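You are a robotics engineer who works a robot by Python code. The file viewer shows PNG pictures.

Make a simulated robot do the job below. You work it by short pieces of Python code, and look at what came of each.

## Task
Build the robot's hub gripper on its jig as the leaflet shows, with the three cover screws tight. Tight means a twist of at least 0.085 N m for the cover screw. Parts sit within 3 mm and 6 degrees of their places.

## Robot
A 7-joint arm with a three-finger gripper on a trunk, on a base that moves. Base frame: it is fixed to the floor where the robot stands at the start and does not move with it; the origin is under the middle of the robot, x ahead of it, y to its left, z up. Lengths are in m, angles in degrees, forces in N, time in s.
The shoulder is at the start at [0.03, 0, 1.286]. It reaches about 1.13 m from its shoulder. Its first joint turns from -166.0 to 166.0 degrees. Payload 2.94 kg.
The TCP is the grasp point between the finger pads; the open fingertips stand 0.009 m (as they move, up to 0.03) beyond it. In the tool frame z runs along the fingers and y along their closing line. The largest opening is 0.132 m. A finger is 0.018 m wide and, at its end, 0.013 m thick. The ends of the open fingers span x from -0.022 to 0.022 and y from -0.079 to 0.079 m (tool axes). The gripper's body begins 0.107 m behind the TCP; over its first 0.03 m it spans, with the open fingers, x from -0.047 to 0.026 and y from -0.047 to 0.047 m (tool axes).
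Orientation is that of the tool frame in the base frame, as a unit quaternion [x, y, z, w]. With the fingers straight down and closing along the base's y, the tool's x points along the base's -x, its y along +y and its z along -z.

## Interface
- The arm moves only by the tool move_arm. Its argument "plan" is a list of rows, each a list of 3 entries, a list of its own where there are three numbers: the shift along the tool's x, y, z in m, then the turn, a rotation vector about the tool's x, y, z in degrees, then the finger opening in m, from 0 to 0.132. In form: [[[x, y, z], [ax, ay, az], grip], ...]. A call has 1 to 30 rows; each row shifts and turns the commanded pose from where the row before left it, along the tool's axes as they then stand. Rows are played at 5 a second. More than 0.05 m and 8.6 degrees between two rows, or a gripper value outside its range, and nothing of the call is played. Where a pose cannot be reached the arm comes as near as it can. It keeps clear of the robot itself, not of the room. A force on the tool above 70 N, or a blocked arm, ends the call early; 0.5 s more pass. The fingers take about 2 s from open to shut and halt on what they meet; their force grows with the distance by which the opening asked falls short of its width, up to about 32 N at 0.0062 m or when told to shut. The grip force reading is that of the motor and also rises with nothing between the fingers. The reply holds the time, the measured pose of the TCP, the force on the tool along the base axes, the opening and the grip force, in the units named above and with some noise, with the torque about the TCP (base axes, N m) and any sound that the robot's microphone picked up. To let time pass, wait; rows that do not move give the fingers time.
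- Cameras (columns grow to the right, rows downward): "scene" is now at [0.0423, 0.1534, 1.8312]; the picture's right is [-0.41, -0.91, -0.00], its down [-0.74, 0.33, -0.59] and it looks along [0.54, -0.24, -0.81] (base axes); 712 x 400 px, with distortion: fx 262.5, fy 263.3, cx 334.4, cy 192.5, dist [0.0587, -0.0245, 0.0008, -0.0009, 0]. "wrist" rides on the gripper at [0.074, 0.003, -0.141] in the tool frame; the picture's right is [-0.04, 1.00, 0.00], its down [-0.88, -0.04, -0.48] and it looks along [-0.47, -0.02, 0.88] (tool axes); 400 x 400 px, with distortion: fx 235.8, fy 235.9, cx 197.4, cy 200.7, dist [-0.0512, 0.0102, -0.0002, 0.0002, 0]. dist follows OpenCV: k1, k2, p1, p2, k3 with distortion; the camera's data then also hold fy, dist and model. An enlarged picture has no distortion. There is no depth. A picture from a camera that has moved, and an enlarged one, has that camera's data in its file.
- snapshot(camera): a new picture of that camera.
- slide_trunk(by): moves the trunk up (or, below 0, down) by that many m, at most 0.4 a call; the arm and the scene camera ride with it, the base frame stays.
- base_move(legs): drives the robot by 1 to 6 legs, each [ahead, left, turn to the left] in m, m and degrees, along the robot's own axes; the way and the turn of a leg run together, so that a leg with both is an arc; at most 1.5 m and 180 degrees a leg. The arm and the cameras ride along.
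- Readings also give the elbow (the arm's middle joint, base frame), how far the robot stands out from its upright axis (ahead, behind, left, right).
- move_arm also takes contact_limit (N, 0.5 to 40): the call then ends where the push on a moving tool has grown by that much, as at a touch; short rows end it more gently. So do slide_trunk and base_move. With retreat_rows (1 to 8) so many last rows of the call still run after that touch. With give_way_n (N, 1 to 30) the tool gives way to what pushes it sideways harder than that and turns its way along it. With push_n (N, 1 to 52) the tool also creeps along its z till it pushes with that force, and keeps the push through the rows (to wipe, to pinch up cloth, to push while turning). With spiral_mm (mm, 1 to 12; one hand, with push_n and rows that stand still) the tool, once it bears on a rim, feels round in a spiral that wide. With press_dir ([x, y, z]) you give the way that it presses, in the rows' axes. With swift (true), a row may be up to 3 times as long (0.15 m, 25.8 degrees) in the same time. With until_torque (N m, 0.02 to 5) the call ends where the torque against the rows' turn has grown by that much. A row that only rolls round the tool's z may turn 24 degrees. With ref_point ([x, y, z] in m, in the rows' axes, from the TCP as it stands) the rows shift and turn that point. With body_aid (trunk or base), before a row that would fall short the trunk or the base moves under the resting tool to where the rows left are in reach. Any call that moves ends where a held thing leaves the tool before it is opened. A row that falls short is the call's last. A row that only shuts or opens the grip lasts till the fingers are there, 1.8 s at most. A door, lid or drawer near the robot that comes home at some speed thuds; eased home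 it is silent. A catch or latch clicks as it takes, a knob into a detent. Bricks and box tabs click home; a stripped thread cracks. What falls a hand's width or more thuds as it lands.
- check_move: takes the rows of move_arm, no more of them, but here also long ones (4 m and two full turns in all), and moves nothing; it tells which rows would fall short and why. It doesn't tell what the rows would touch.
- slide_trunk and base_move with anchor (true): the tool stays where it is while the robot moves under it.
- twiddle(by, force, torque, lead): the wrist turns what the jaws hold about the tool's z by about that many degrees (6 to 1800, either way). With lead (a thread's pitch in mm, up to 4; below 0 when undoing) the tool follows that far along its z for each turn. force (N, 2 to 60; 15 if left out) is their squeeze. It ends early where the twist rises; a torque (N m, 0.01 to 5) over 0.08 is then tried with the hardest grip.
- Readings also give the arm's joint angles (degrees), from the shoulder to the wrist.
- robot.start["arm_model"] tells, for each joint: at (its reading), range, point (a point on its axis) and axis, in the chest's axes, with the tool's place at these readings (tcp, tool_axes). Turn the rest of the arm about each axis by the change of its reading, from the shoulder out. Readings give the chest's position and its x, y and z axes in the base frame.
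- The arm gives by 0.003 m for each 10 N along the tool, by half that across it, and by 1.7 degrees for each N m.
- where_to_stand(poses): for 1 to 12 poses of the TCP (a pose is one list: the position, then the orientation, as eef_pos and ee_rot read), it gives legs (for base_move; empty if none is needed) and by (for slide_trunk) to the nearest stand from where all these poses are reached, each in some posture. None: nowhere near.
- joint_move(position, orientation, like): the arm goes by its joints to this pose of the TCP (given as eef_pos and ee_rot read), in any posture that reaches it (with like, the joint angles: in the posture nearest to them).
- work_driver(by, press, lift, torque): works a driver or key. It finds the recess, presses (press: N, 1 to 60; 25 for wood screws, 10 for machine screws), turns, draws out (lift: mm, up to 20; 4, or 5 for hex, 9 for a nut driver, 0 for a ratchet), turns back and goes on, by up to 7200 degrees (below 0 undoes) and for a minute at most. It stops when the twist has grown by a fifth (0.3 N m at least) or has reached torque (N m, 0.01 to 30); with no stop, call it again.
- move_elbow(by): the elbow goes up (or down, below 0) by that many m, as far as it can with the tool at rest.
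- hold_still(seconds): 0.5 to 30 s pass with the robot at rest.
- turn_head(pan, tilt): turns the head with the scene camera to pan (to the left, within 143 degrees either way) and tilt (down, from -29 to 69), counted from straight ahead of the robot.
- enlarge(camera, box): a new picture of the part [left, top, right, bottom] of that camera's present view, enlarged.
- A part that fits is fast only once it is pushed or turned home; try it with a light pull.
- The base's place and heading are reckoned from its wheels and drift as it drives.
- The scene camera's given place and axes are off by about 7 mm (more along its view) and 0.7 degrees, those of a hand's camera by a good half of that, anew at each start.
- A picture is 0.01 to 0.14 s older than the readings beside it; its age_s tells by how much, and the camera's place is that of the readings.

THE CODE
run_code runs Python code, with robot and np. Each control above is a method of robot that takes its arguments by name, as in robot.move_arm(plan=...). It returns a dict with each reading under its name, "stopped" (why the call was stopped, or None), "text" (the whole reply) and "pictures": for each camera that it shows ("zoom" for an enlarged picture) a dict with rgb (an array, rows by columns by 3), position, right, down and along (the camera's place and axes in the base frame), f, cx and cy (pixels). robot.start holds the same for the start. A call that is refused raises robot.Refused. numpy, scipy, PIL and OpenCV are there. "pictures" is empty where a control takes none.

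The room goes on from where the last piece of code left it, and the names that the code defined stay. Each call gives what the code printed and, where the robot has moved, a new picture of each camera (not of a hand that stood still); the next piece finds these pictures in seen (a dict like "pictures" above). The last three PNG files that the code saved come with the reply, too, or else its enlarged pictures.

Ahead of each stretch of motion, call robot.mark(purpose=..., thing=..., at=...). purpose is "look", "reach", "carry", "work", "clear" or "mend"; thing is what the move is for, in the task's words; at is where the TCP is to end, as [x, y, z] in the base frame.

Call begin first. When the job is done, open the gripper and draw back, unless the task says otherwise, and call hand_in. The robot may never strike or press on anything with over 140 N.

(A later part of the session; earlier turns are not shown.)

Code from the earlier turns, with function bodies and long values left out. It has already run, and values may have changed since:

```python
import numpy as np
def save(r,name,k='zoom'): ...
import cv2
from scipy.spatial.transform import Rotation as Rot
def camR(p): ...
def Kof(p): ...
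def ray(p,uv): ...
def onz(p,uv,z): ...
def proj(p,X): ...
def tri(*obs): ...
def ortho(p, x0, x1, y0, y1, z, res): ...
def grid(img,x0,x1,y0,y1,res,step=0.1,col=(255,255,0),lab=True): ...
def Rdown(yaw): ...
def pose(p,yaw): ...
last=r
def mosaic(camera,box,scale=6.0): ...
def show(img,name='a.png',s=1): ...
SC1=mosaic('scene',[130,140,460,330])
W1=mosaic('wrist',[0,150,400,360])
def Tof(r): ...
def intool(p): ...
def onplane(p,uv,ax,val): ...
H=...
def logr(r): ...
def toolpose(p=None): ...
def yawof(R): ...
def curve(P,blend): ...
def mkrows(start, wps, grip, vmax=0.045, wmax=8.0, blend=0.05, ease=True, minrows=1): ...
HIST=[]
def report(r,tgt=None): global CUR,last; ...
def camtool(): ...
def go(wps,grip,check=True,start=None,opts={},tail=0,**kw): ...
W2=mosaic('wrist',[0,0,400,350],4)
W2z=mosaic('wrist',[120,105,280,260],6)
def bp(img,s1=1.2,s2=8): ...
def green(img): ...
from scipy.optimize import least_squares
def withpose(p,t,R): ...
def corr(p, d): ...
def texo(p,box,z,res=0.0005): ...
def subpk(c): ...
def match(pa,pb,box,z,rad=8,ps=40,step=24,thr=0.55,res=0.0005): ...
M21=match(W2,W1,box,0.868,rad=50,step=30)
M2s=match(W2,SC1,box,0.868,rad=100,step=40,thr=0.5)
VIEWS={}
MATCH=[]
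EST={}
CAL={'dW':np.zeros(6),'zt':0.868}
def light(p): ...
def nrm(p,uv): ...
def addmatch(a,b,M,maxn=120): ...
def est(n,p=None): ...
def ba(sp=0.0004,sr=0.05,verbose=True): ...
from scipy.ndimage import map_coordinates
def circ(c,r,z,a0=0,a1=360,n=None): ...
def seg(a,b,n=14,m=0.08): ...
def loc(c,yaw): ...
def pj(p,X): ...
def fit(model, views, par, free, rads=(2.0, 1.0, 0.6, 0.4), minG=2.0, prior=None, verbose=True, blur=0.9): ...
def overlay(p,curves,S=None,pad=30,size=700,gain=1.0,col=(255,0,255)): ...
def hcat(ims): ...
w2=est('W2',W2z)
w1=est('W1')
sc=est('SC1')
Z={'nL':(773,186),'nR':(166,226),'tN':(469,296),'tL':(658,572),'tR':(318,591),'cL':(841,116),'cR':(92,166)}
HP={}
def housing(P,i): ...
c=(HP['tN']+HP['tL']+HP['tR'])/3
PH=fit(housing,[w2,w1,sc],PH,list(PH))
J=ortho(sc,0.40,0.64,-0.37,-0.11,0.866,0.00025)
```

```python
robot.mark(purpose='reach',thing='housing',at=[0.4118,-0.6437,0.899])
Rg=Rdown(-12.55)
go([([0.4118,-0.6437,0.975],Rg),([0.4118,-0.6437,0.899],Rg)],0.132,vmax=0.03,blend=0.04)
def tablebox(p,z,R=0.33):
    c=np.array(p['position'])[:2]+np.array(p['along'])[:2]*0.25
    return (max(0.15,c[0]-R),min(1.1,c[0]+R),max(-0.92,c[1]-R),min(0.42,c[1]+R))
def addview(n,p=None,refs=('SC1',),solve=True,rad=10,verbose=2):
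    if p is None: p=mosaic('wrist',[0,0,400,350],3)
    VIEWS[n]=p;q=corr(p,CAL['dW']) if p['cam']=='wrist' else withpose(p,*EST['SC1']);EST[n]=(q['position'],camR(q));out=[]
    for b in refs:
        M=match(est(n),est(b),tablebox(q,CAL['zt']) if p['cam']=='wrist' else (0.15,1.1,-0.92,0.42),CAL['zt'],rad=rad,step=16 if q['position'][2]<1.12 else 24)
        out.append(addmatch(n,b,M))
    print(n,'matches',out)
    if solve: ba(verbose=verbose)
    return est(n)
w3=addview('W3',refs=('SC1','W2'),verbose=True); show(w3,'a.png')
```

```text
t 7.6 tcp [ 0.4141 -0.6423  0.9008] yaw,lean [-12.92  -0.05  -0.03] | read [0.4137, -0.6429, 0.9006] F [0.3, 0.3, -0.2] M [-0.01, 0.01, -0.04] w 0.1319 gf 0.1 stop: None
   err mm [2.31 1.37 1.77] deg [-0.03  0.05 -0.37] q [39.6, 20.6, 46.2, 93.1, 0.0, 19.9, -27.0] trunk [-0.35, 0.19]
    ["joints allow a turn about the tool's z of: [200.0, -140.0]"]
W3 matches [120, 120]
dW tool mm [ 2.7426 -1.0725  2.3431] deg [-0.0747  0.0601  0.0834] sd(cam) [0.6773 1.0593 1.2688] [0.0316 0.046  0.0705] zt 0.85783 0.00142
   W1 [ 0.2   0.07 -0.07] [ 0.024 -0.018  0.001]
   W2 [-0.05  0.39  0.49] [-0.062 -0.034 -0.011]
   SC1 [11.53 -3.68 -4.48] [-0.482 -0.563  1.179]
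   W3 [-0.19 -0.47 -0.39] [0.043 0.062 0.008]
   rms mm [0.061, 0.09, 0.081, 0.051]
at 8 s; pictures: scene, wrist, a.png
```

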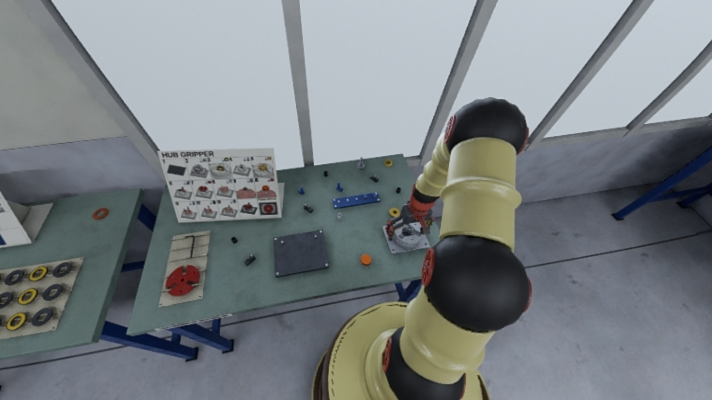

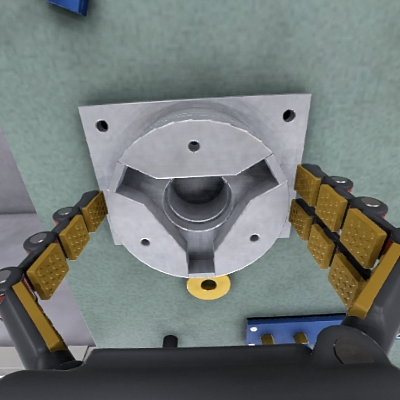

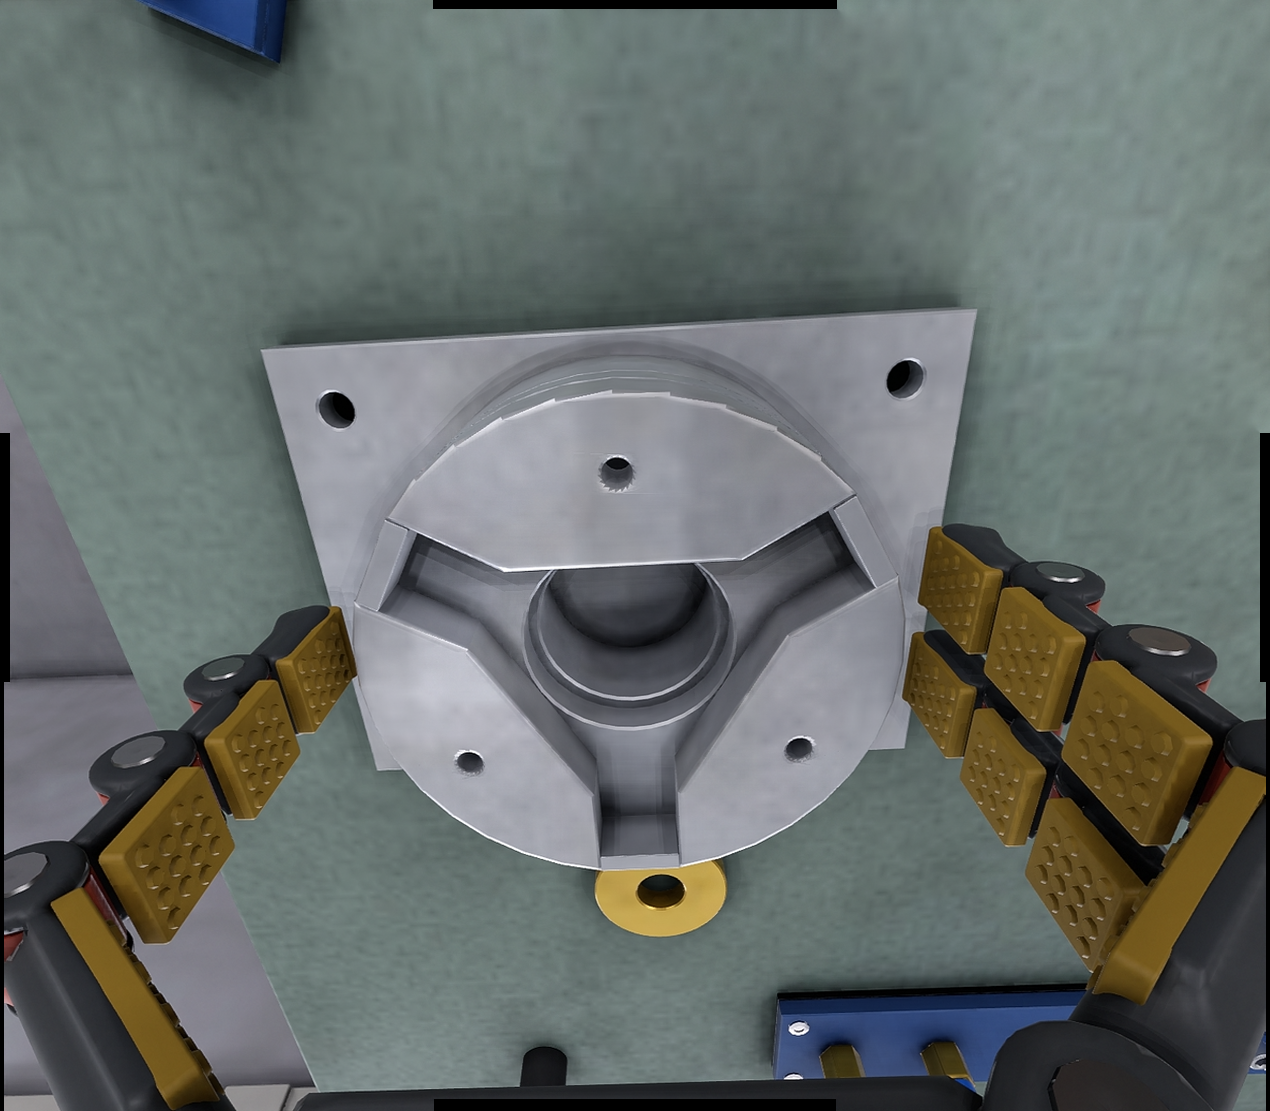

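```python
def tool_of(q):
    # true tool pose from a calibrated wrist view
    t,Rc=camtool();d=CAL['dW'];t2=t+Rc.apply(d[:3]);R2=Rc*Rot.from_rotvec(d[3:])
    R=Rot.from_matrix(camR(q))*R2.inv();return np.array(q['position'])-R.apply(t2),R
PH=fit(housing,[est('W2',W2z),est('W1'),est('SC1'),est('W3')],PH,[k for k in PH if k not in('hu2','rp','rp2')])
T3=tool_of(est('W3'));print(T3[0],yawof(T3[1]))
rows=mkrows(T3,[([PH['x'],PH['y'],0.8995],Rdown(PH['yaw']))],0.122)+[[[0,0,0],[0,0,0],0.10]]
print(rows)
report(robot.move_arm(plan=rows),([PH['x'],PH['y'],0.8995],Rdown(PH['yaw'])))
w4=addview('W4',refs=('W3','W2'));T4=tool_of(w4);print(T4[0],yawof(T4[1]));show(w4,'a.png')
```

```text
{'x': 0.41182, 'y': -0.64328, 'yaw': -12.49, 'zt': 0.91624, 'zf': 0.8672, 'rs': 0.04113, 'rh': 0.00277, 'hu': 0.04631, 'hv': 0.0662, 'rf': 0.0041, 'a': 0.0604, 'b': 0.08017, 'R': 0.05494} n 1243 / 1309 med px 0.23
[ 0.4138 -0.6427  0.9003] [-12.9093  -0.1135   0.0146]
[[[0.0017641517363848975, -0.0010219167599841174, 0.0007893021964998458], [-0.010673843882315345, -0.11398111975337157, -0.4168858830850568], 0.122], [[0, 0, 0], [0, 0, 0], 0.1]]
t 8.7 tcp [ 0.4121 -0.6428  0.9007] yaw,lean [-12.36  -0.18   0.18] | read [0.4097, -0.6421, 0.9007] F [-0.8, 1.0, 0.1] M [-0.44, 0.16, -0.24] w 0.1091 gf 27.5 stop: None
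   err mm [0.27 0.43 1.24] deg [0.18 0.18 0.13] q [39.9, 20.6, 46.2, 93.3, 0.3, 19.9, -28.1] trunk [-0.35, 0.19]
    ["joints allow a turn about the tool's z of: [200.0, -140.0]"]
W4 matches [120, 120]
dW tool mm [ 2.6799 -1.105   2.3639] deg [-0.057   0.0435  0.1211] sd(cam) [0.6769 1.0592 1.268 ] [0.0274 0.0426 0.066 ] zt 0.85786 0.0014
   W3 [ 0.14 -0.57 -0.29] [0.066 0.073 0.019]
   W4 [-0.97  0.19 -0.53] [-0.062 -0.028 -0.028]
   rms mm [0.061, 0.09, 0.082, 0.05, 0.051, 0.054]
[ 0.4112 -0.6428  0.9003] [-12.3879  -0.1509   0.1168]
at 9 s; pictures: scene, wrist, a.png
```

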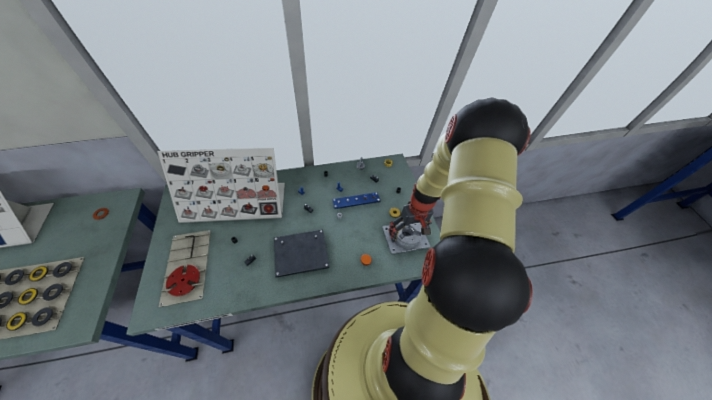

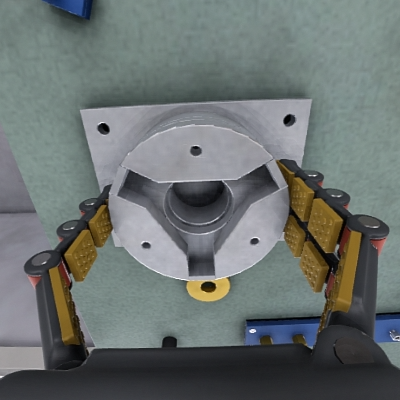

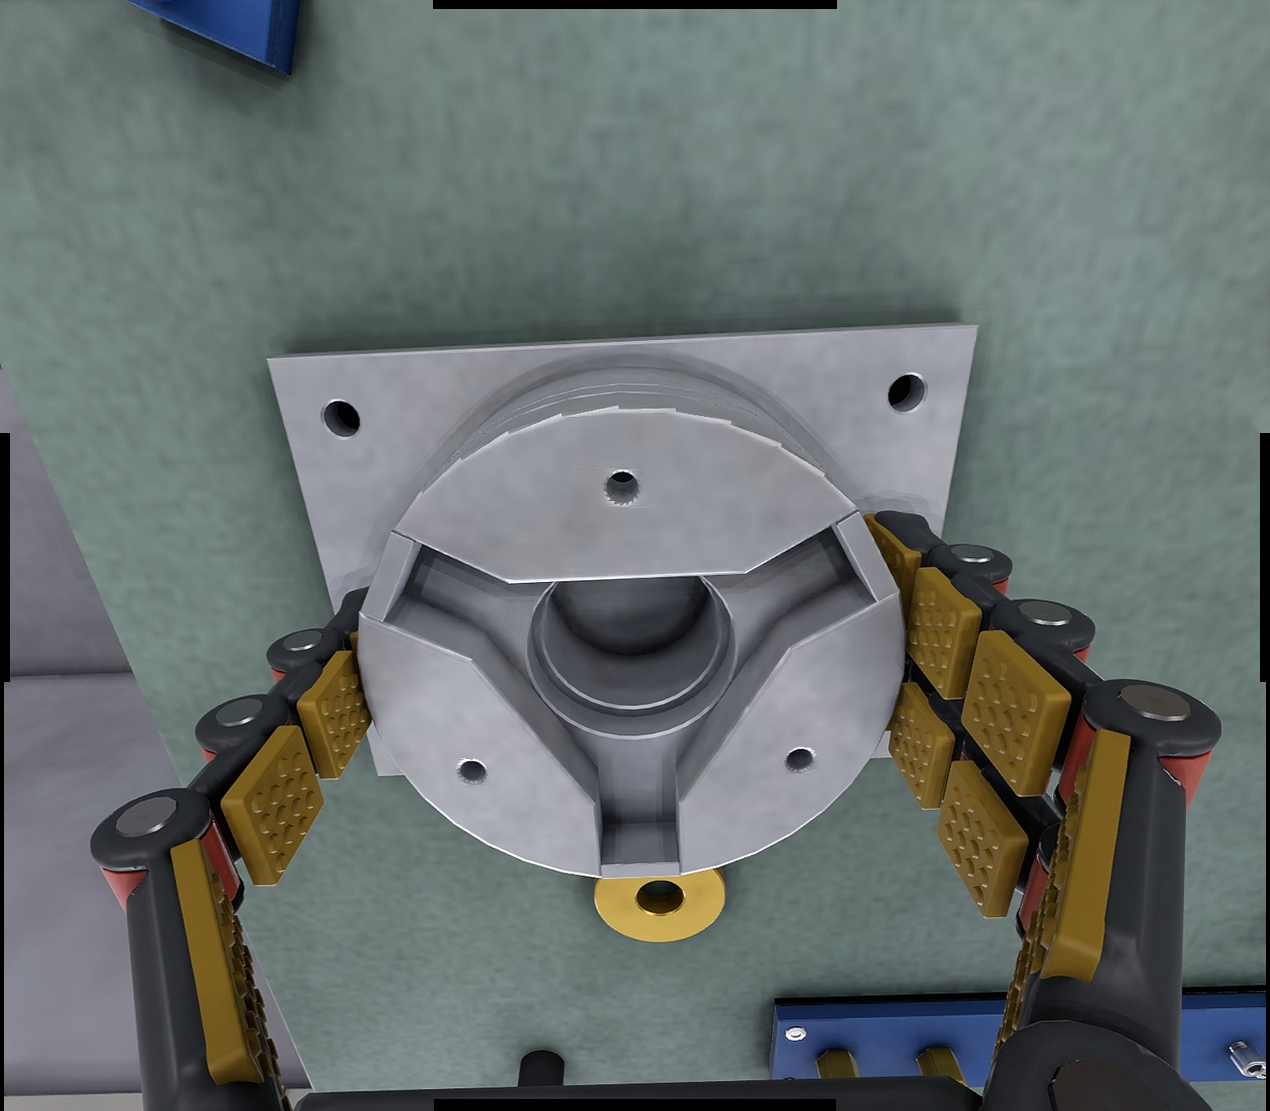

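```python
robot.mark(purpose='carry',thing='housing',at=[0.516,-0.231,0.908])
Rg=Rdown(-12.7)
go([([0.4115,-0.6428,0.965],Rg),([0.48,-0.425,0.975],Rg)],0.10,start=T4,vmax=0.035,blend=0.04)
w5=addview('W5',refs=('SC1','W2'));T5=tool_of(w5);print(T5[0],yawof(T5[1]));show(w5,'a.png')
```

```text
t 11.7 tcp [ 0.4776 -0.4246  0.9757] yaw,lean [-12.37   0.03   0.06] | read [0.4774, -0.4253, 0.9772] F [0.3, 1.0, -13.7] M [-0.01, -0.03, -0.03] w 0.1091 gf 28.3 stop: None
   err mm [-2.43  0.4   0.74] deg [ 0.06 -0.03  0.33] q [12.0, 8.5, 44.5, 103.2, 0.4, 23.4, -0.3] trunk [-0.35, 0.19]
    ["joints allow a turn about the tool's z of: [170.0, -170.0]"]
W5 matches [120, 120]
dW tool mm [ 2.831  -1.2033  2.3752] deg [-0.0656  0.0384  0.0809] sd(cam) [0.6758 1.0451 1.2646] [0.0241 0.035  0.053 ] zt 0.85797 0.00139
   W4 [-1.18  0.29 -0.48] [-0.067 -0.022 -0.013]
   W5 [ 0.37 -0.05 -0.07] [ 0.024 -0.023 -0.063]
   rms mm [0.061, 0.09, 0.082, 0.051, 0.051, 0.054, 0.079, 0.062]
[ 0.478  -0.4247  0.9757] [-12.4364   0.0484   0.0795]
at 12 s; pictures: scene, wrist, a.png
```

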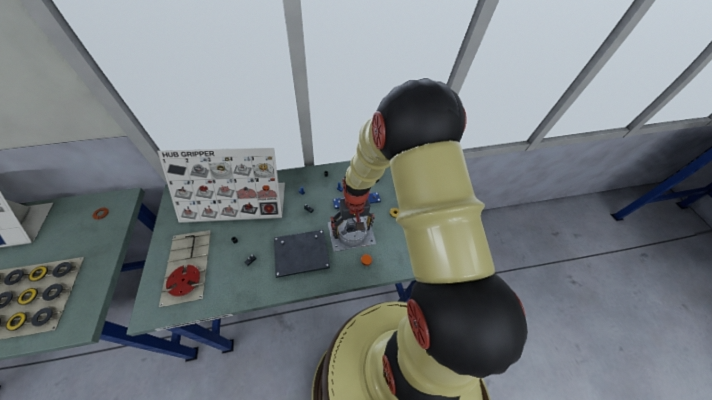

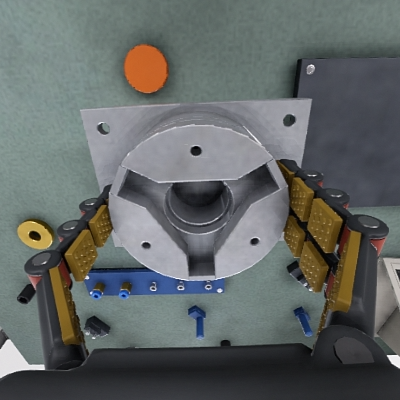

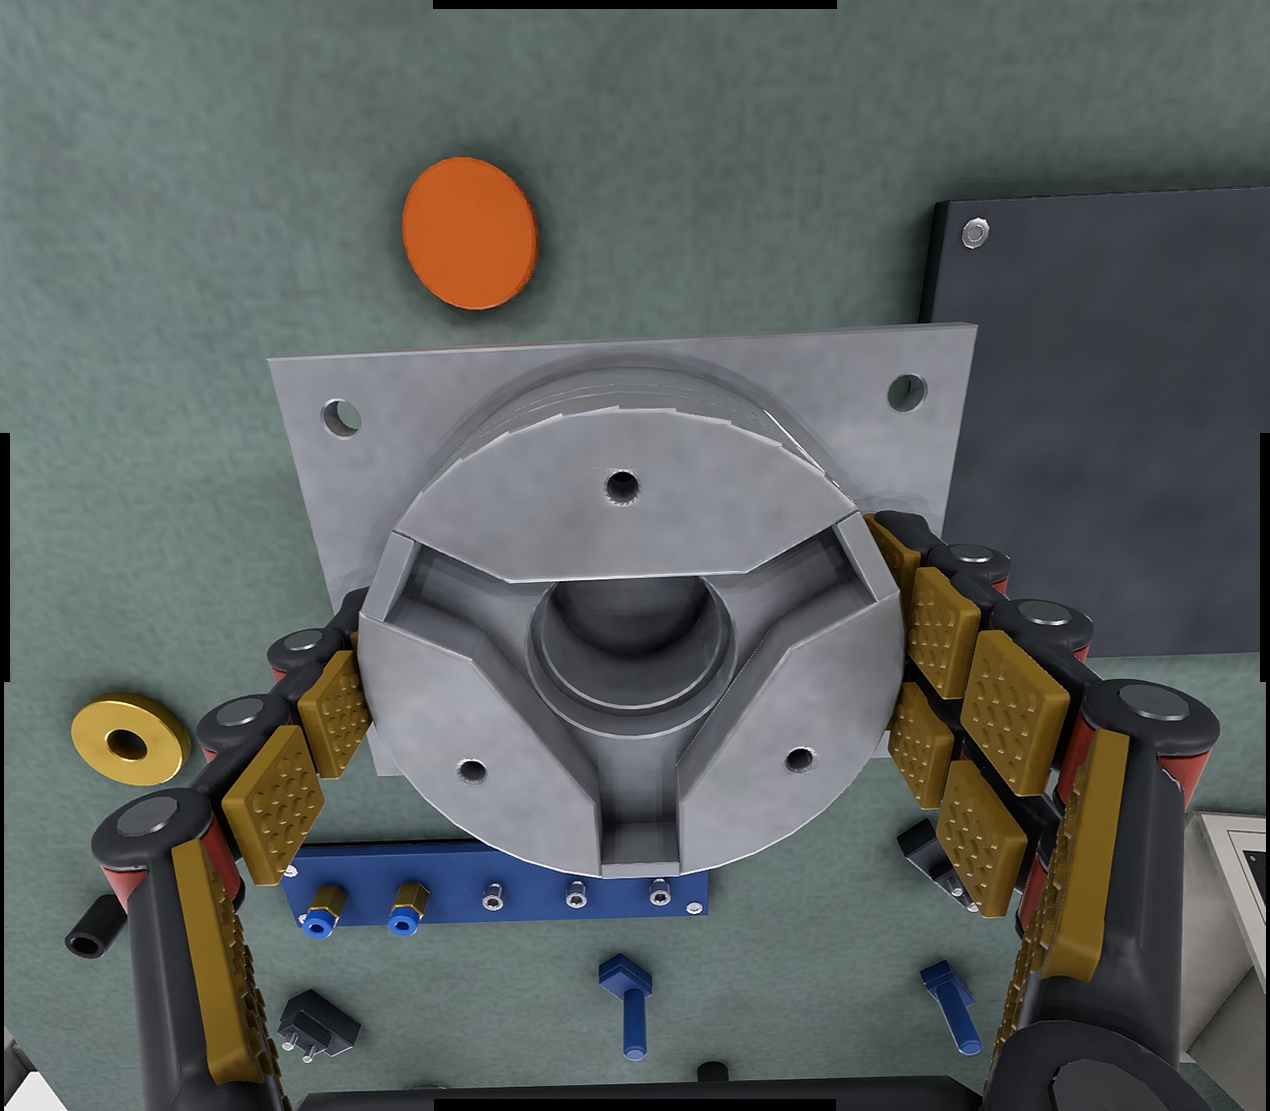

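```python
sc=est('SC1');w5=est('W5')
print(tri((sc,(1157,741)),(w5,(975,233))))
def jig(P,i):
    L=loc((P['x'],P['y']),P['yaw']);z=P['z'];a,b=P['a'],P['b'];C=[]
    if i==0:
        for su in(1,-1):
            for sv in(1,-1): C.append(circ(L(su*P['su'],sv*P['sv']),P['rs'],z+P['hs']))
        C+=[seg(L(a,-b,z),L(a,b,z),30),seg(L(-a,-b,z),L(a,-b,z),30),seg(L(-a,b,z),L(a,b,z),30),seg(L(-a,-b,z),L(-a,b,z),30)]
    else:
        C+=[circ(L(-P['su'],-P['sv']),P['rs'],z+P['hs']),seg(L(a,-0.03,z),L(a,0.03,z),20),seg(L(-a,-b,z),L(-a,0,z),20),seg(L(-a,-b,z),L(-0.045,-b,z),10)]
    return C
PJ=dict(x=0.516,y=-0.2312,yaw=-12.8,z=0.866,a=0.0802,b=0.1002,su=0.0712,sv=0.0912,rs=0.004,hs=0.0008)
PJ=fit(jig,[sc,w5],PJ,list(PJ),minG=1.0)
def pins(P,i):
    L=loc((PJ['x'],PJ['y']),PJ['yaw'])
    return [circ(L(P['u'],P['v1']),P['r1'],P['z']),circ(L(P['u'],P['v2']),P['r2'],P['z2'])]
PP=dict(u=0.0462,v1=0.0662,v2=-0.0662,r1=0.0047,r2=0.0038,z=0.882,z2=0.882)
PP=fit(pins,[sc],PP,['v1','v2','r1','r2','z','z2'],rads=(2.5,1.5,1.0))
L=loc((PJ['x'],PJ['y']),PJ['yaw'])
show(hcat([overlay(sc,jig(PJ,0),gain=1.5),overlay(w5,jig(PJ,1),gain=1.5)]),'a.png')
show(hcat([overlay(sc,[pins(PP,0)[k],circ(L(PP['u'],PP['v%d'%(k+1)]),PP['r%d'%(k+1)],PJ['z'],90,270,9)],gain=1.8,pad=12,size=500) for k in(0,1)]),'b.png')
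```

```text
(array([ 0.4252, -0.3038,  0.8699]), array([0.0002, 0.0002]))
{'x': 0.5146, 'y': -0.23097, 'yaw': -12.66, 'z': 0.86881, 'a': 0.07972, 'b': 0.09948, 'su': 0.07118, 'sv': 0.09109, 'rs': 0.00387, 'hs': 0.00231} n 310 / 310 med px 0.22
{'v1': 0.06598, 'v2': -0.06605, 'r1': 0.0046, 'r2': 0.0036, 'z': 0.88354, 'z2': 0.88363} n 56 / 56 med px 0.23
at 12 s; pictures: a.png, b.png
```

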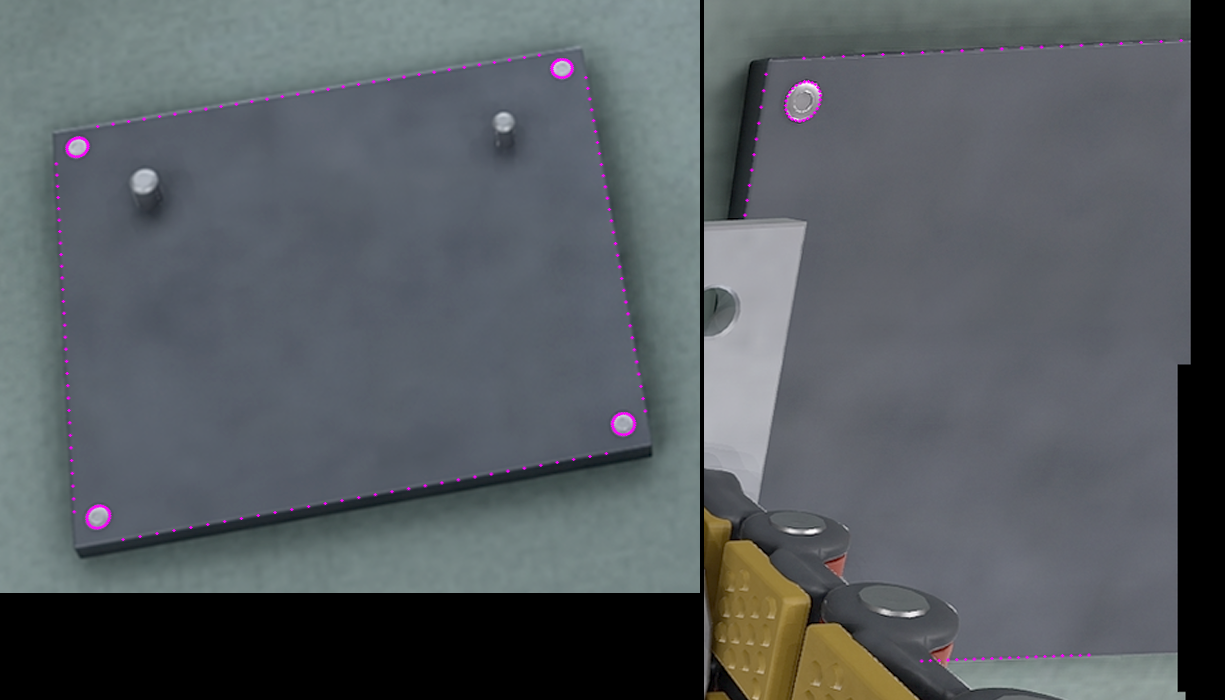

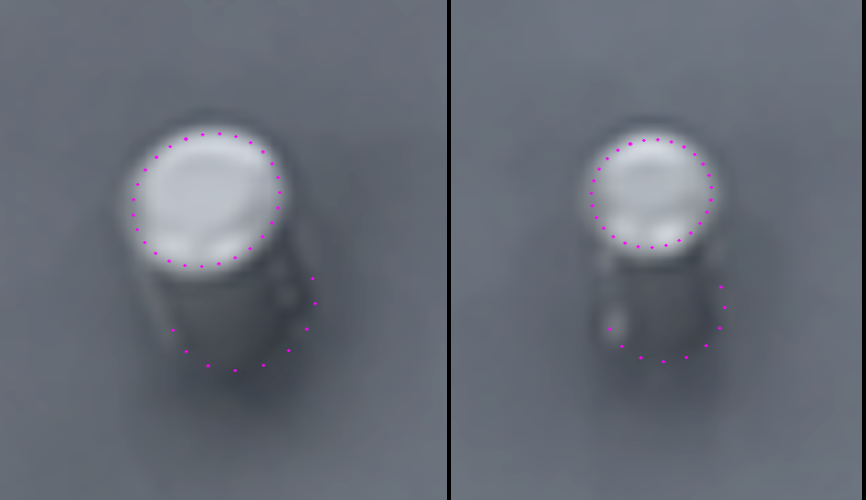

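```python
def mul(A,B): return (A[0]+A[1].apply(B[0]),A[1]*B[1])
def inv(A): return (-A[1].inv().apply(A[0]),A[1].inv())
def Rz(y): return Rot.from_euler('z',y,degrees=True)
def housing_h(P,i):
    C=housing(P,3);return [C[k] for k in(0,1,2,3,4,7)]+[seg(loc((P['x'],P['y']),P['yaw'])(-P['a'],s*P['b'],P['zf']),loc((P['x'],P['y']),P['yaw'])(-0.02,s*P['b'],P['zf'])) for s in(1,-1)]
P4=fit(housing_h,[est('W4')],PH,['x','y','yaw'])
T4=tool_of(est('W4'));INH=mul(inv(T4),(np.array([P4['x'],P4['y'],CAL['zt']]),Rz(P4['yaw'])));print(INH[0])
T5=tool_of(est('W5'));O5=mul(T5,INH);print(O5[0],O5[1].as_euler('zyx',degrees=True))
dz=O5[0][2]-CAL['zt'];P5=dict(P4,x=O5[0][0],y=O5[0][1],zt=P4['zt']+dz,zf=P4['zf']+dz);P5=fit(housing_h,[est('W5')],P5,['x','y','yaw','zt','zf']);print(P4['zt']+dz,P4['zf']+dz)
MOV=[]
def rel(rows):
    T=(np.zeros(3),Rot.identity())
    for s,a,g in rows: T=mul(T,(np.array(s,float),Rot.from_rotvec(a,degrees=True)))
    return T
_nv=[5]
def look(refs=None,scale=3,verbose=1,rad=10):
    global TOOL,LASTV
    _nv[0]+=1;n='W%d'%_nv[0];p=mosaic('wrist',[0,0,400,350],scale)
    if refs is None:
        c=np.array(p['position'])+np.array(p['along'])*0.2
        o=sorted([k for k in VIEWS if k[0]=='W'],key=lambda k:np.linalg.norm(VIEWS[k]['position']+np.array(VIEWS[k]['along'])*0.2-c))
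        refs=('SC1',)+tuple(o[:2])
    q=addview(n,p,refs=refs,verbose=verbose,rad=rad);TOOL=tool_of(q);LASTV=n
    if MOV and MOV[-1].get('after') is None: MOV[-1]['after']=n
    s='';
    if MOV and MOV[-1]['after']==n and MOV[-1].get('tgt') is not None:
        g=MOV[-1]['tgt'];s='err mm %s deg %s'%(np.round((TOOL[0]-g[0])*1e3,2),np.round(np.degrees((TOOL[1]*g[1].inv()).as_rotvec()),2))
    print('TOOL',TOOL[0],np.round(yawof(TOOL[1]),2),s);return q
def play(rows,tgt=None,check=True,**opts):
    assert len(rows)<=30,len(rows)
    if check:
        c=robot.check_move(plan=rows)
        if 'every row is in reach' not in c['text']: print('CHECK:',c['text']);raise RuntimeError('check')
    r=robot.move_arm(plan=rows,**opts);MOV.append(dict(rel=rel(rows),tgt=tgt,before=LASTV,stopped=r['stopped'],q=r['joint angles'],opts=opts,rows=rows))
    return report(r)
def go(wps,grip,start=None,opts={},tail=0,extra=[],**kw):
    rows=mkrows(start or TOOL,wps,grip,**kw);rows+=[[[0,0,0],[0,0,0],rows[-1][2]]]*tail+extra
    return play(rows,(np.array(wps[-1][0],float),wps[-1][1]),**opts)
TOOL=T5;LASTV='W5'
def at(obj_pos,obj_yaw): return mul((np.array(obj_pos,float),Rz(obj_yaw)),inv(INH))
robot.mark(purpose='carry',thing='housing',at=at([0.515,-0.231,0.868],-12.66)[0].tolist())
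go([at([0.515,-0.231,0.925],-12.66),at([0.515,-0.231,0.893],-12.66)],0.10,vmax=0.035,blend=0.03)
w=look();show(w,'a.png')
```

```text
{'x': 0.41176, 'y': -0.64367, 'yaw': -12.43} n 198 / 198 med px 0.18
[-0.0011 -0.0007  0.0425]
[ 0.4789 -0.4255  0.9332] [-12.4664  -0.1879  -0.0189]
{'x': 0.47884, 'y': -0.42551, 'yaw': -12.48, 'zt': 0.99135, 'zf': 0.94233} n 198 / 198 med px 0.28
0.9915013983927261 0.942454454775326
t 13.8 tcp [ 0.515  -0.2283  0.9353] yaw,lean [-12.62   0.12   0.08] | read [0.5148, -0.23, 0.9349] F [-0.9, -0.3, -14.8] M [0.02, 0.03, -0.03] w 0.1091 gf 28.2 stop: None
    ["joints allow a turn about the tool's z of: [140.0, -190.0]"]
W6 matches [120, 120, None]
dW tool mm [ 2.774  -1.2029  2.3769] deg [-0.0671  0.0518  0.091 ] sd(cam) [0.6718 1.0361 1.263 ] [0.0224 0.0301 0.0442] zt 0.85822 0.00138
   W6 [ 0.02 -0.14 -1.5 ] [ 0.003  0.069 -0.009]
   rms mm [0.061, 0.091, 0.082, 0.051, 0.051, 0.054, 0.081, 0.062, 0.09, 0.062]
TOOL [ 0.5149 -0.2284  0.9337] [-12.63   0.06   0.09] err mm [ 0.65  1.76 -1.73] deg [-0.01 -0.2   0.  ]
at 14 s; pictures: scene, wrist, a.png
```

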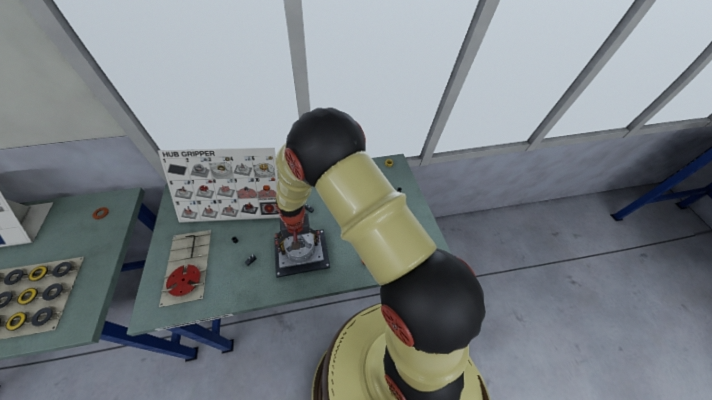

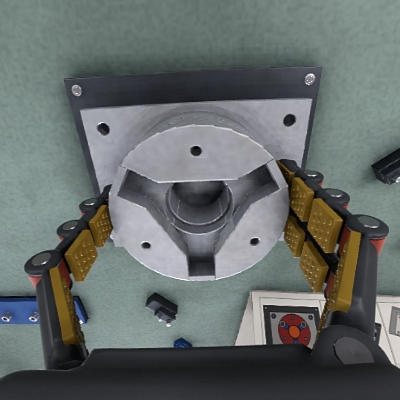

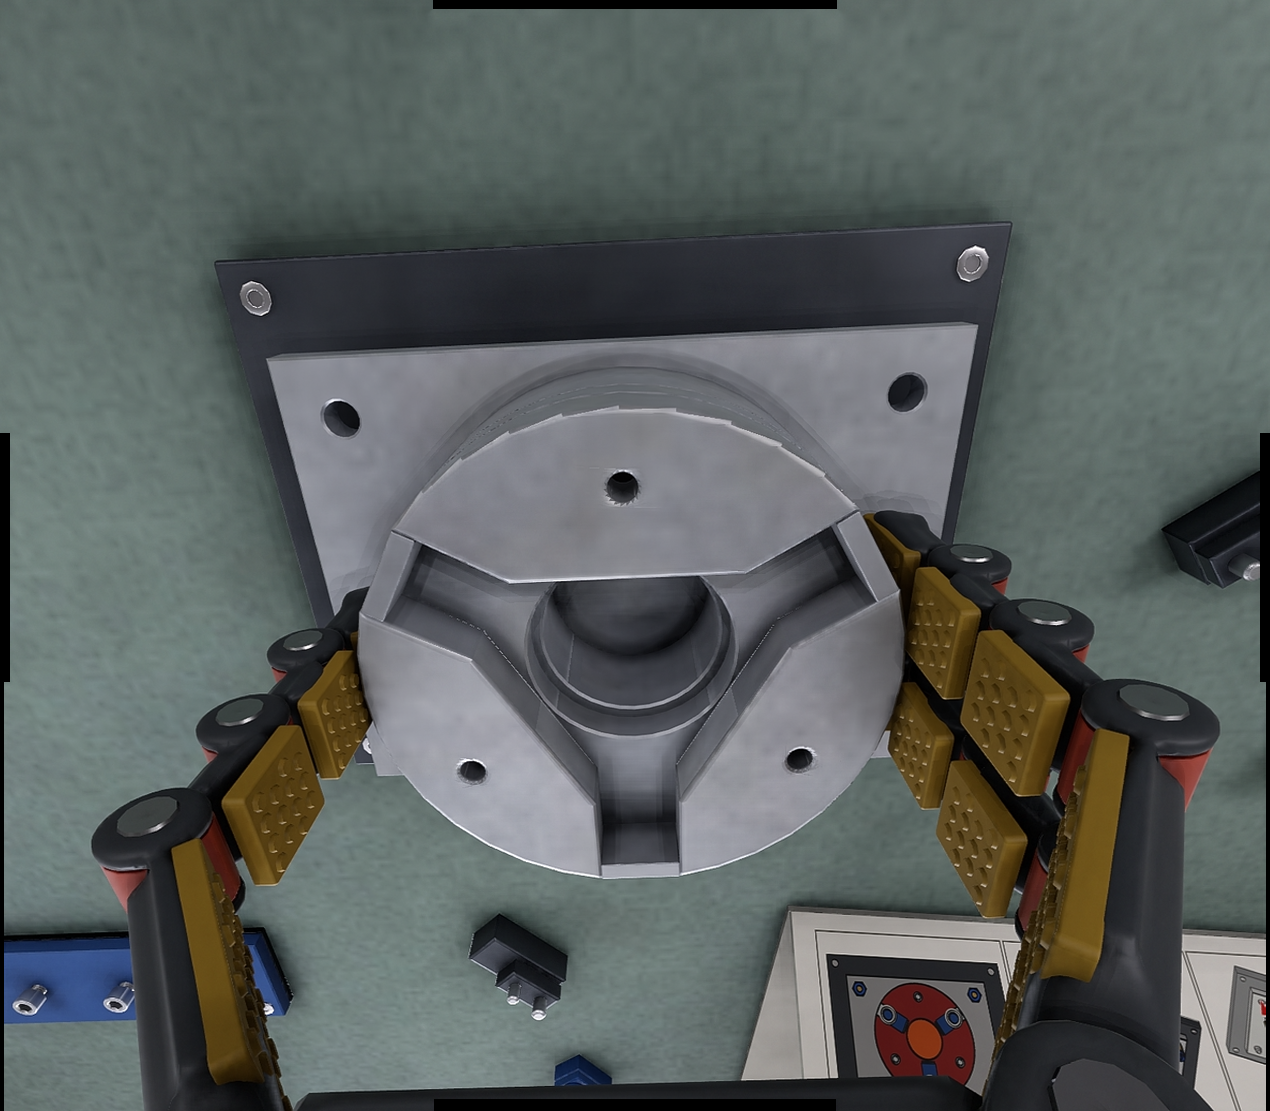

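```python
_ba=ba
def ba(sp=0.0007,sr=0.06,verbose=True): return _ba(sp,sr,verbose)
ba()
def jig3(P,i):
    if i<2: return jig(P,i)
    L=loc((P['x'],P['y']),P['yaw']);z=P['z'];a,b=P['a'],P['b']
    return [circ(L(-P['su'],s*P['sv']),P['rs'],z+P['hs']) for s in(1,-1)]+[seg(L(-a,-b,z),L(-a,b,z),40),seg(L(-a,-b,z),L(0,-b,z),20),seg(L(-a,b,z),L(0,b,z),20)]
VV=[est('SC1'),est('W5'),est('W6')]
PJ=fit(jig3,VV,PJ,list(PJ),minG=1.0,rads=(1,0.6,0.4))
print(tri((VV[0],(1157,741)),(VV[1],(975,233)),(VV[2],(256,298))),tri((VV[0],(866,792)),(VV[2],(972.5,263.5))))
PP=fit(pins,[VV[0]],PP,['v1','v2','r1','r2','z','z2'],rads=(1.5,1.0))
lf=mosaic('wrist',[240,285,340,350],6);show(lf,'a.png',1.5)
show(overlay(VV[2],jig3(PJ,2),gain=1.5,size=1300),'b.png')
```

```text
dW tool mm [ 2.7708 -1.0673  2.3574] deg [-0.0668  0.0525  0.0871] sd(cam) [0.6761 1.0538 1.2677] [0.0262 0.0415 0.0656] zt 0.8584 0.00142
   W1 [0.66 0.11 0.23] [ 0.035 -0.014  0.026]
   W2 [0.11 0.39 0.9 ] [-0.044 -0.03   0.015]
   SC1 [11.7  -4.06 -4.2 ] [-0.47  -0.558  1.198]
   W3 [-0.05 -0.42  0.1 ] [0.061 0.066 0.036]
   W4 [-1.15  0.34 -0.15] [-0.069 -0.036 -0.011]
   W5 [ 0.4  -0.11  0.23] [ 0.025 -0.039 -0.061]
   W6 [-0.07 -0.28 -1.45] [ 0.002  0.068 -0.01 ]
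   rms mm [0.061, 0.091, 0.082, 0.051, 0.051, 0.054, 0.081, 0.062, 0.09, 0.062]
{'x': 0.51471, 'y': -0.23072, 'yaw': -12.68, 'z': 0.86955, 'a': 0.07967, 'b': 0.10002, 'su': 0.07109, 'sv': 0.0911, 'rs': 0.00388, 'hs': 0.00165} n 445 / 446 med px 0.23
(array([ 0.4252, -0.3039,  0.8707]), array([0.0003, 0.0002, 0.0002])) (array([ 0.4653, -0.1261,  0.8707]), array([0.0002, 0.0002]))
{'v1': 0.06574, 'v2': -0.06624, 'r1': 0.0046, 'r2': 0.0036, 'z': 0.88398, 'z2': 0.8841} n 56 / 56 med px 0.23
at 14 s; pictures: a.png, b.png
```

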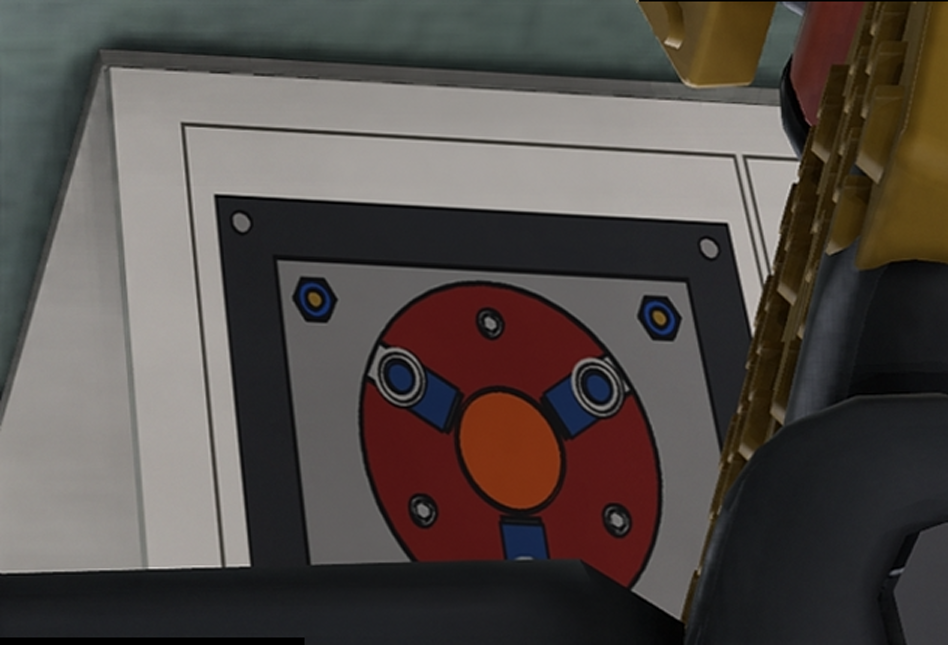

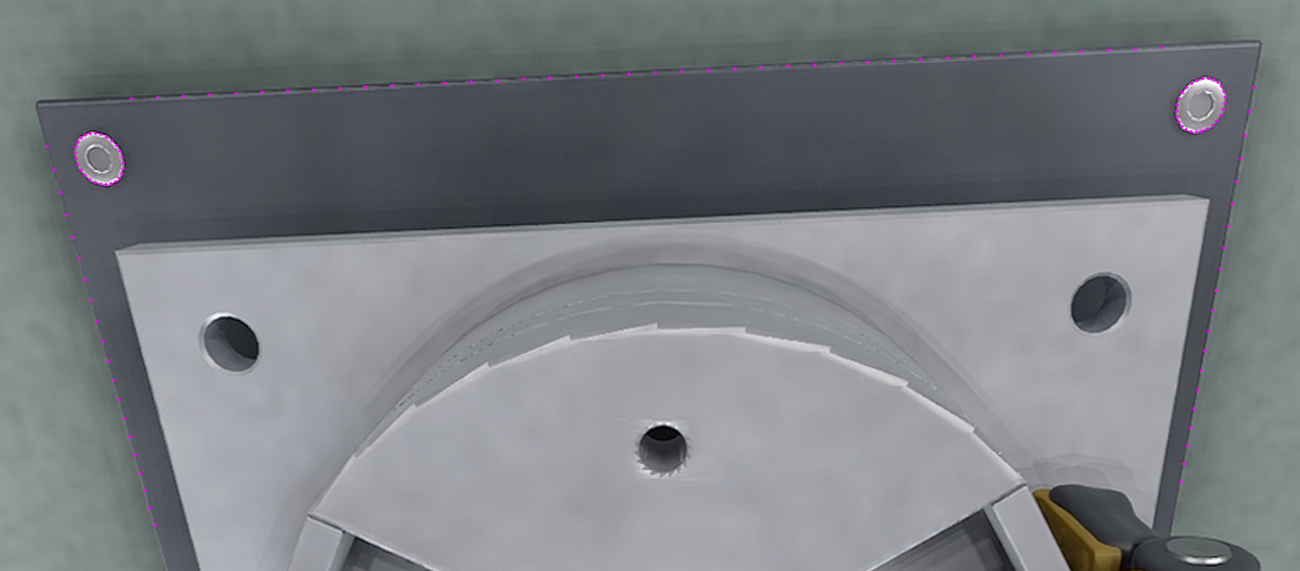

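```python
PH=fit(housing,[est('W2',W2z),est('W1'),est('SC1'),est('W3')],PH,['x','y','yaw','zt','zf'])
P4=fit(housing_h,[est('W4')],PH,['x','y','yaw'])
INH=mul(inv(tool_of(est('W4'))),(np.array([P4['x'],P4['y'],CAL['zt']]),Rz(P4['yaw'])))
TOOL=tool_of(est('W6'))
JC=np.array([0.5148,-0.2308]);JY=-12.68
go([at([*JC,0.8865],JY)],0.10,vmax=0.004)
w=look();O=mul(TOOL,INH);print(O[0],O[1].as_euler('zyx',degrees=True))
```

```text
{'x': 0.41196, 'y': -0.64316, 'yaw': -12.47, 'zt': 0.91673, 'zf': 0.86771} n 1243 / 1309 med px 0.26
{'x': 0.41184, 'y': -0.64348, 'yaw': -12.44} n 198 / 198 med px 0.14
t 15.3 tcp [ 0.5141 -0.2318  0.9296] yaw,lean [-12.65   0.04   0.11] | read [0.5132, -0.2325, 0.9311] F [-0.2, -0.5, -15.1] M [-0.02, -0.02, 0.02] w 0.1091 gf 28.4 stop: None
    ["joints allow a turn about the tool's z of: [140.0, -190.0]"]
W7 matches [120, 120, 120]
dW tool mm [ 2.708  -1.0782  2.3549] deg [-0.0598  0.0465  0.1022] sd(cam) [0.6757 1.0538 1.2681] [0.0242 0.0369 0.0575] zt 0.85846 0.00141
   W7 [-0.27  0.33  0.19] [-0.065 -0.032  0.049]
   rms mm [0.051, 0.051, 0.054, 0.083, 0.063, 0.089, 0.061, 0.102, 0.042, 0.06]
TOOL [ 0.5139 -0.2315  0.9299] [-12.6    0.07   0.05] err mm [-0.03 -1.32  1.  ] deg [-0.05 -0.2   0.04]
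[ 0.5149 -0.2322  0.8875] [-12.6352  -0.1984  -0.0518]
at 15 s; pictures: scene, wrist, 187_zoom.png, 188_zoom.png, 189_zoom.png
```

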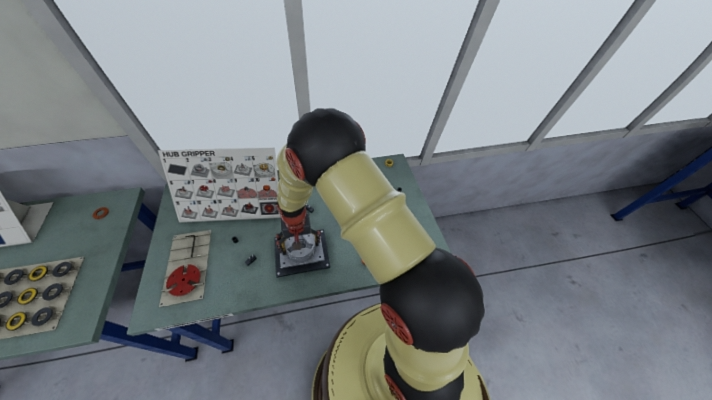

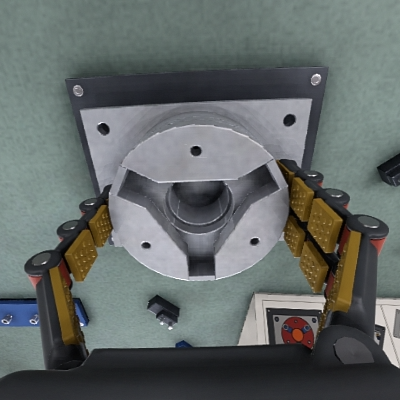

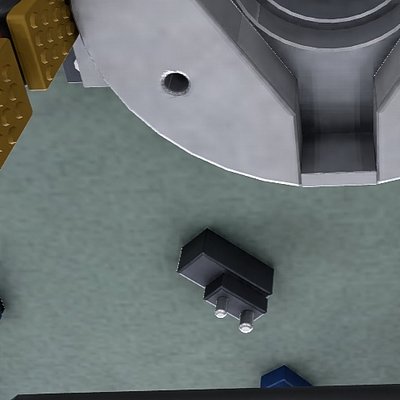

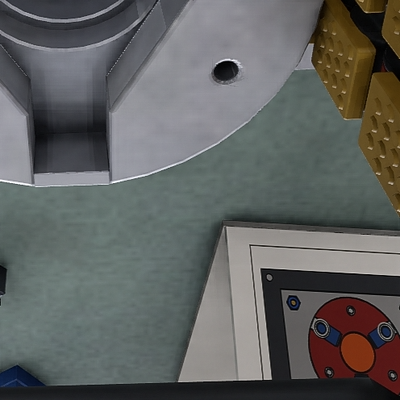

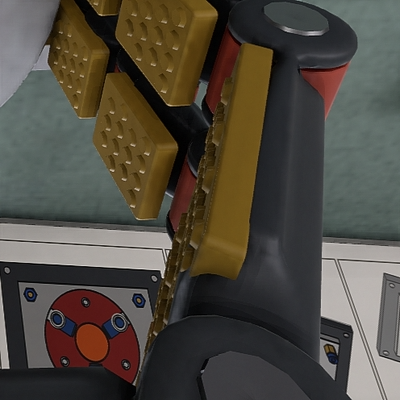

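```python
print('read-true',np.array(last['eef_pos'])-TOOL[0])
go([at([*JC,0.886],JY)],0.10,vmax=0.004,tail=2)
w=look();O=mul(TOOL,INH);print(O[0],O[1].as_euler('zyx',degrees=True));print('read-true',np.array(last['eef_pos'])-TOOL[0]);show(w,'a.png',0.3)
```

```text
read-true [-0.0007 -0.001   0.0012]
t 16.0 tcp [ 0.5132 -0.2308  0.9287] yaw,lean [-12.59  -0.6    0.21] | read [0.513, -0.2309, 0.9291] F [-0.7, 0.3, -15.0] M [0.01, 0.0, 0.0] w 0.1091 gf 28.5 stop: None
    ['mean force: [-0.26, -0.03, -14.75]', "joints allow a turn about the tool's z of: [140.0, -190.0]"]
W8 matches [120, 120, 120]
dW tool mm [ 2.669  -1.0956  2.3568] deg [-0.0618  0.0395  0.119 ] sd(cam) [0.6758 1.0544 1.2679] [0.0227 0.0342 0.0533] zt 0.85853 0.0014
   W8 [-0.05  0.48  0.15] [-0.013 -0.055 -0.059]
   rms mm [0.084, 0.063, 0.088, 0.062, 0.1, 0.042, 0.061, 0.097, 0.048, 0.048]
TOOL [ 0.5132 -0.2304  0.9289] [-12.65  -0.54   0.2 ] err mm [-0.76 -0.2   0.58] deg [ 0.09  0.42 -0.  ]
[ 0.5137 -0.2309  0.8866] [-12.6818   0.4157   0.0947]
read-true [-0.0002 -0.0005  0.0002]
at 16 s; pictures: scene, wrist, a.png
```

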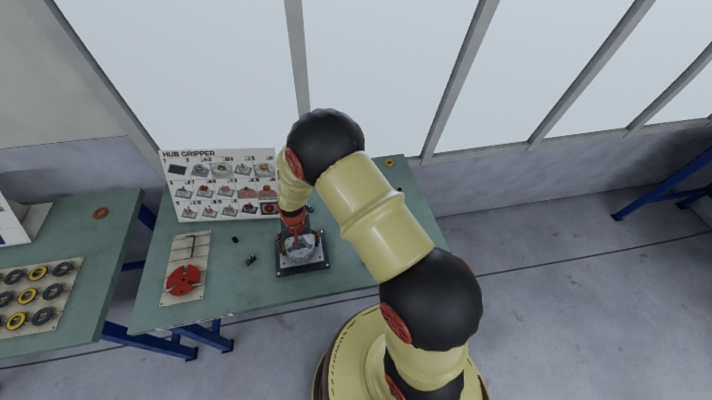

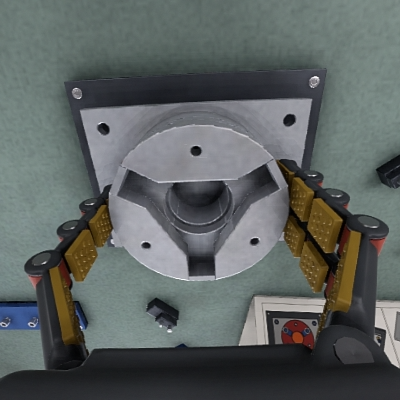

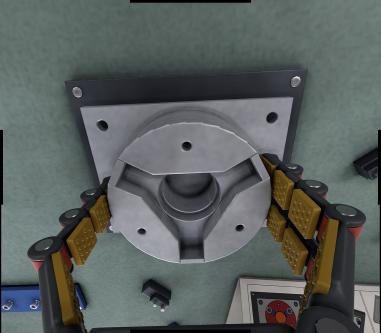

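```python
G=[(np.array([0.37,-0.632,1.04]),Rdown(-13.8)),(np.array([0.4118,-0.6437,0.899]),Rdown(-12.55))]
rels=[mul(inv(toolpose(VIEWS['W1'])),G[0]),mul(inv(toolpose(VIEWS['W2'])),G[1]),rel(rows),mul(inv(T4),(np.array([0.48,-0.425,0.975]),Rdown(-12.7)))]+[m['rel'] for m in MOV]
C=tool_of(est('W1'));C=(C[0],Rdown(-0.3))
for k,Rl in enumerate(rels):
    C=mul(C,Rl);A=tool_of(est('W%d'%(k+2)))
    print(k+2,np.round((A[0]-C[0])*1e3,2),np.round(np.degrees((A[1]*C[1].inv()).as_rotvec()),2),'cmd lean',np.round(yawof(C[1]),2),HIST[k][2])
```

```text
2 [-1.47 -0.23 -1.06] [-0.09  0.16  0.13] cmd lean [-13.79   0.04   0.  ] [42.2, 2.6, 41.0, 105.6, -0.1, 30.6, -28.7]
3 [-0.26  0.33 -0.03] [-0.03  0.28 -0.25] cmd lean [-12.66   0.17   0.06] [39.6, 20.6, 46.2, 93.1, 0.0, 19.9, -27.0]
4 [-0.99  0.78  0.67] [ 0.07  0.41 -0.14] cmd lean [-12.25   0.29   0.05] [39.9, 20.6, 46.2, 93.3, 0.3, 19.9, -28.1]
5 [-1.78  0.53  0.98] [0.16 0.36 0.12] cmd lean [-12.54   0.43  -0.05] [12.0, 8.5, 44.5, 103.2, 0.4, 23.4, -0.3]
6 [-1.79  2.35 -0.76] [0.13 0.18 0.12] cmd lean [-12.74   0.24  -0.03] [-12.3, 16.6, 44.7, 96.0, 0.3, 22.3, 24.4]
7 [-1.92  1.3   0.15] [ 0.07 -0.01  0.17] cmd lean [-12.76   0.06  -0.01] [-12.0, 16.9, 45.0, 95.9, 0.3, 21.8, 24.0]
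8 [-2.68  1.27  0.71] [0.16 0.4  0.16] cmd lean [-12.8   -0.14   0.04] [-12.0, 17.3, 44.8, 95.6, 0.9, 22.4, 23.5]
at 16 s; pictures: none, as the robot has not moved
```

```python
def keepR(T,R): return (T[0],R)
g1=at([*JC,0.8855],JY);g2=at([*JC,0.8675],JY)
Rh=Rot.from_rotvec((g1[1]*TOOL[1].inv()).as_rotvec()*0.5)*TOOL[1]
go([(g1[0],Rh),(g2[0],Rh)],0.10,vmax=0.002,blend=0.001,ease=False,opts=dict(contact_limit=12))
w=look();O=mul(TOOL,INH);print(O[0],O[1].as_euler('zyx',degrees=True));show(w,'a.png',0.6)
```

```text
t 18.3 tcp [ 0.5145 -0.23    0.9129] yaw,lean [-12.58   0.04   0.2 ] | read [0.5139, -0.2308, 0.9134] F [-0.8, -0.3, -7.3] M [0.55, -0.11, 0.1] w 0.1091 gf 28.8 stop: None
    ["joints allow a turn about the tool's z of: [140.0, -190.0]"]
W9 matches [120, 120, 120]
dW tool mm [ 2.6644 -1.0979  2.3549] deg [-0.059   0.0482  0.118 ] sd(cam) [0.6757 1.0542 1.2679] [0.0215 0.0323 0.0504] zt 0.85851 0.00139
   W9 [-0.1  -0.43  0.02] [-0.027  0.061 -0.012]
   rms mm [0.062, 0.099, 0.042, 0.062, 0.096, 0.048, 0.048, 0.099, 0.065, 0.06]
TOOL [ 0.5143 -0.2306  0.9129] [-12.59  -0.02   0.18] err mm [ 0.29 -0.34  3.02] deg [ 0.03 -0.32  0.06]
[ 0.5152 -0.2311  0.8705] [-12.6233  -0.1076   0.0751]
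at 18 s; pictures: scene, wrist, a.png
```

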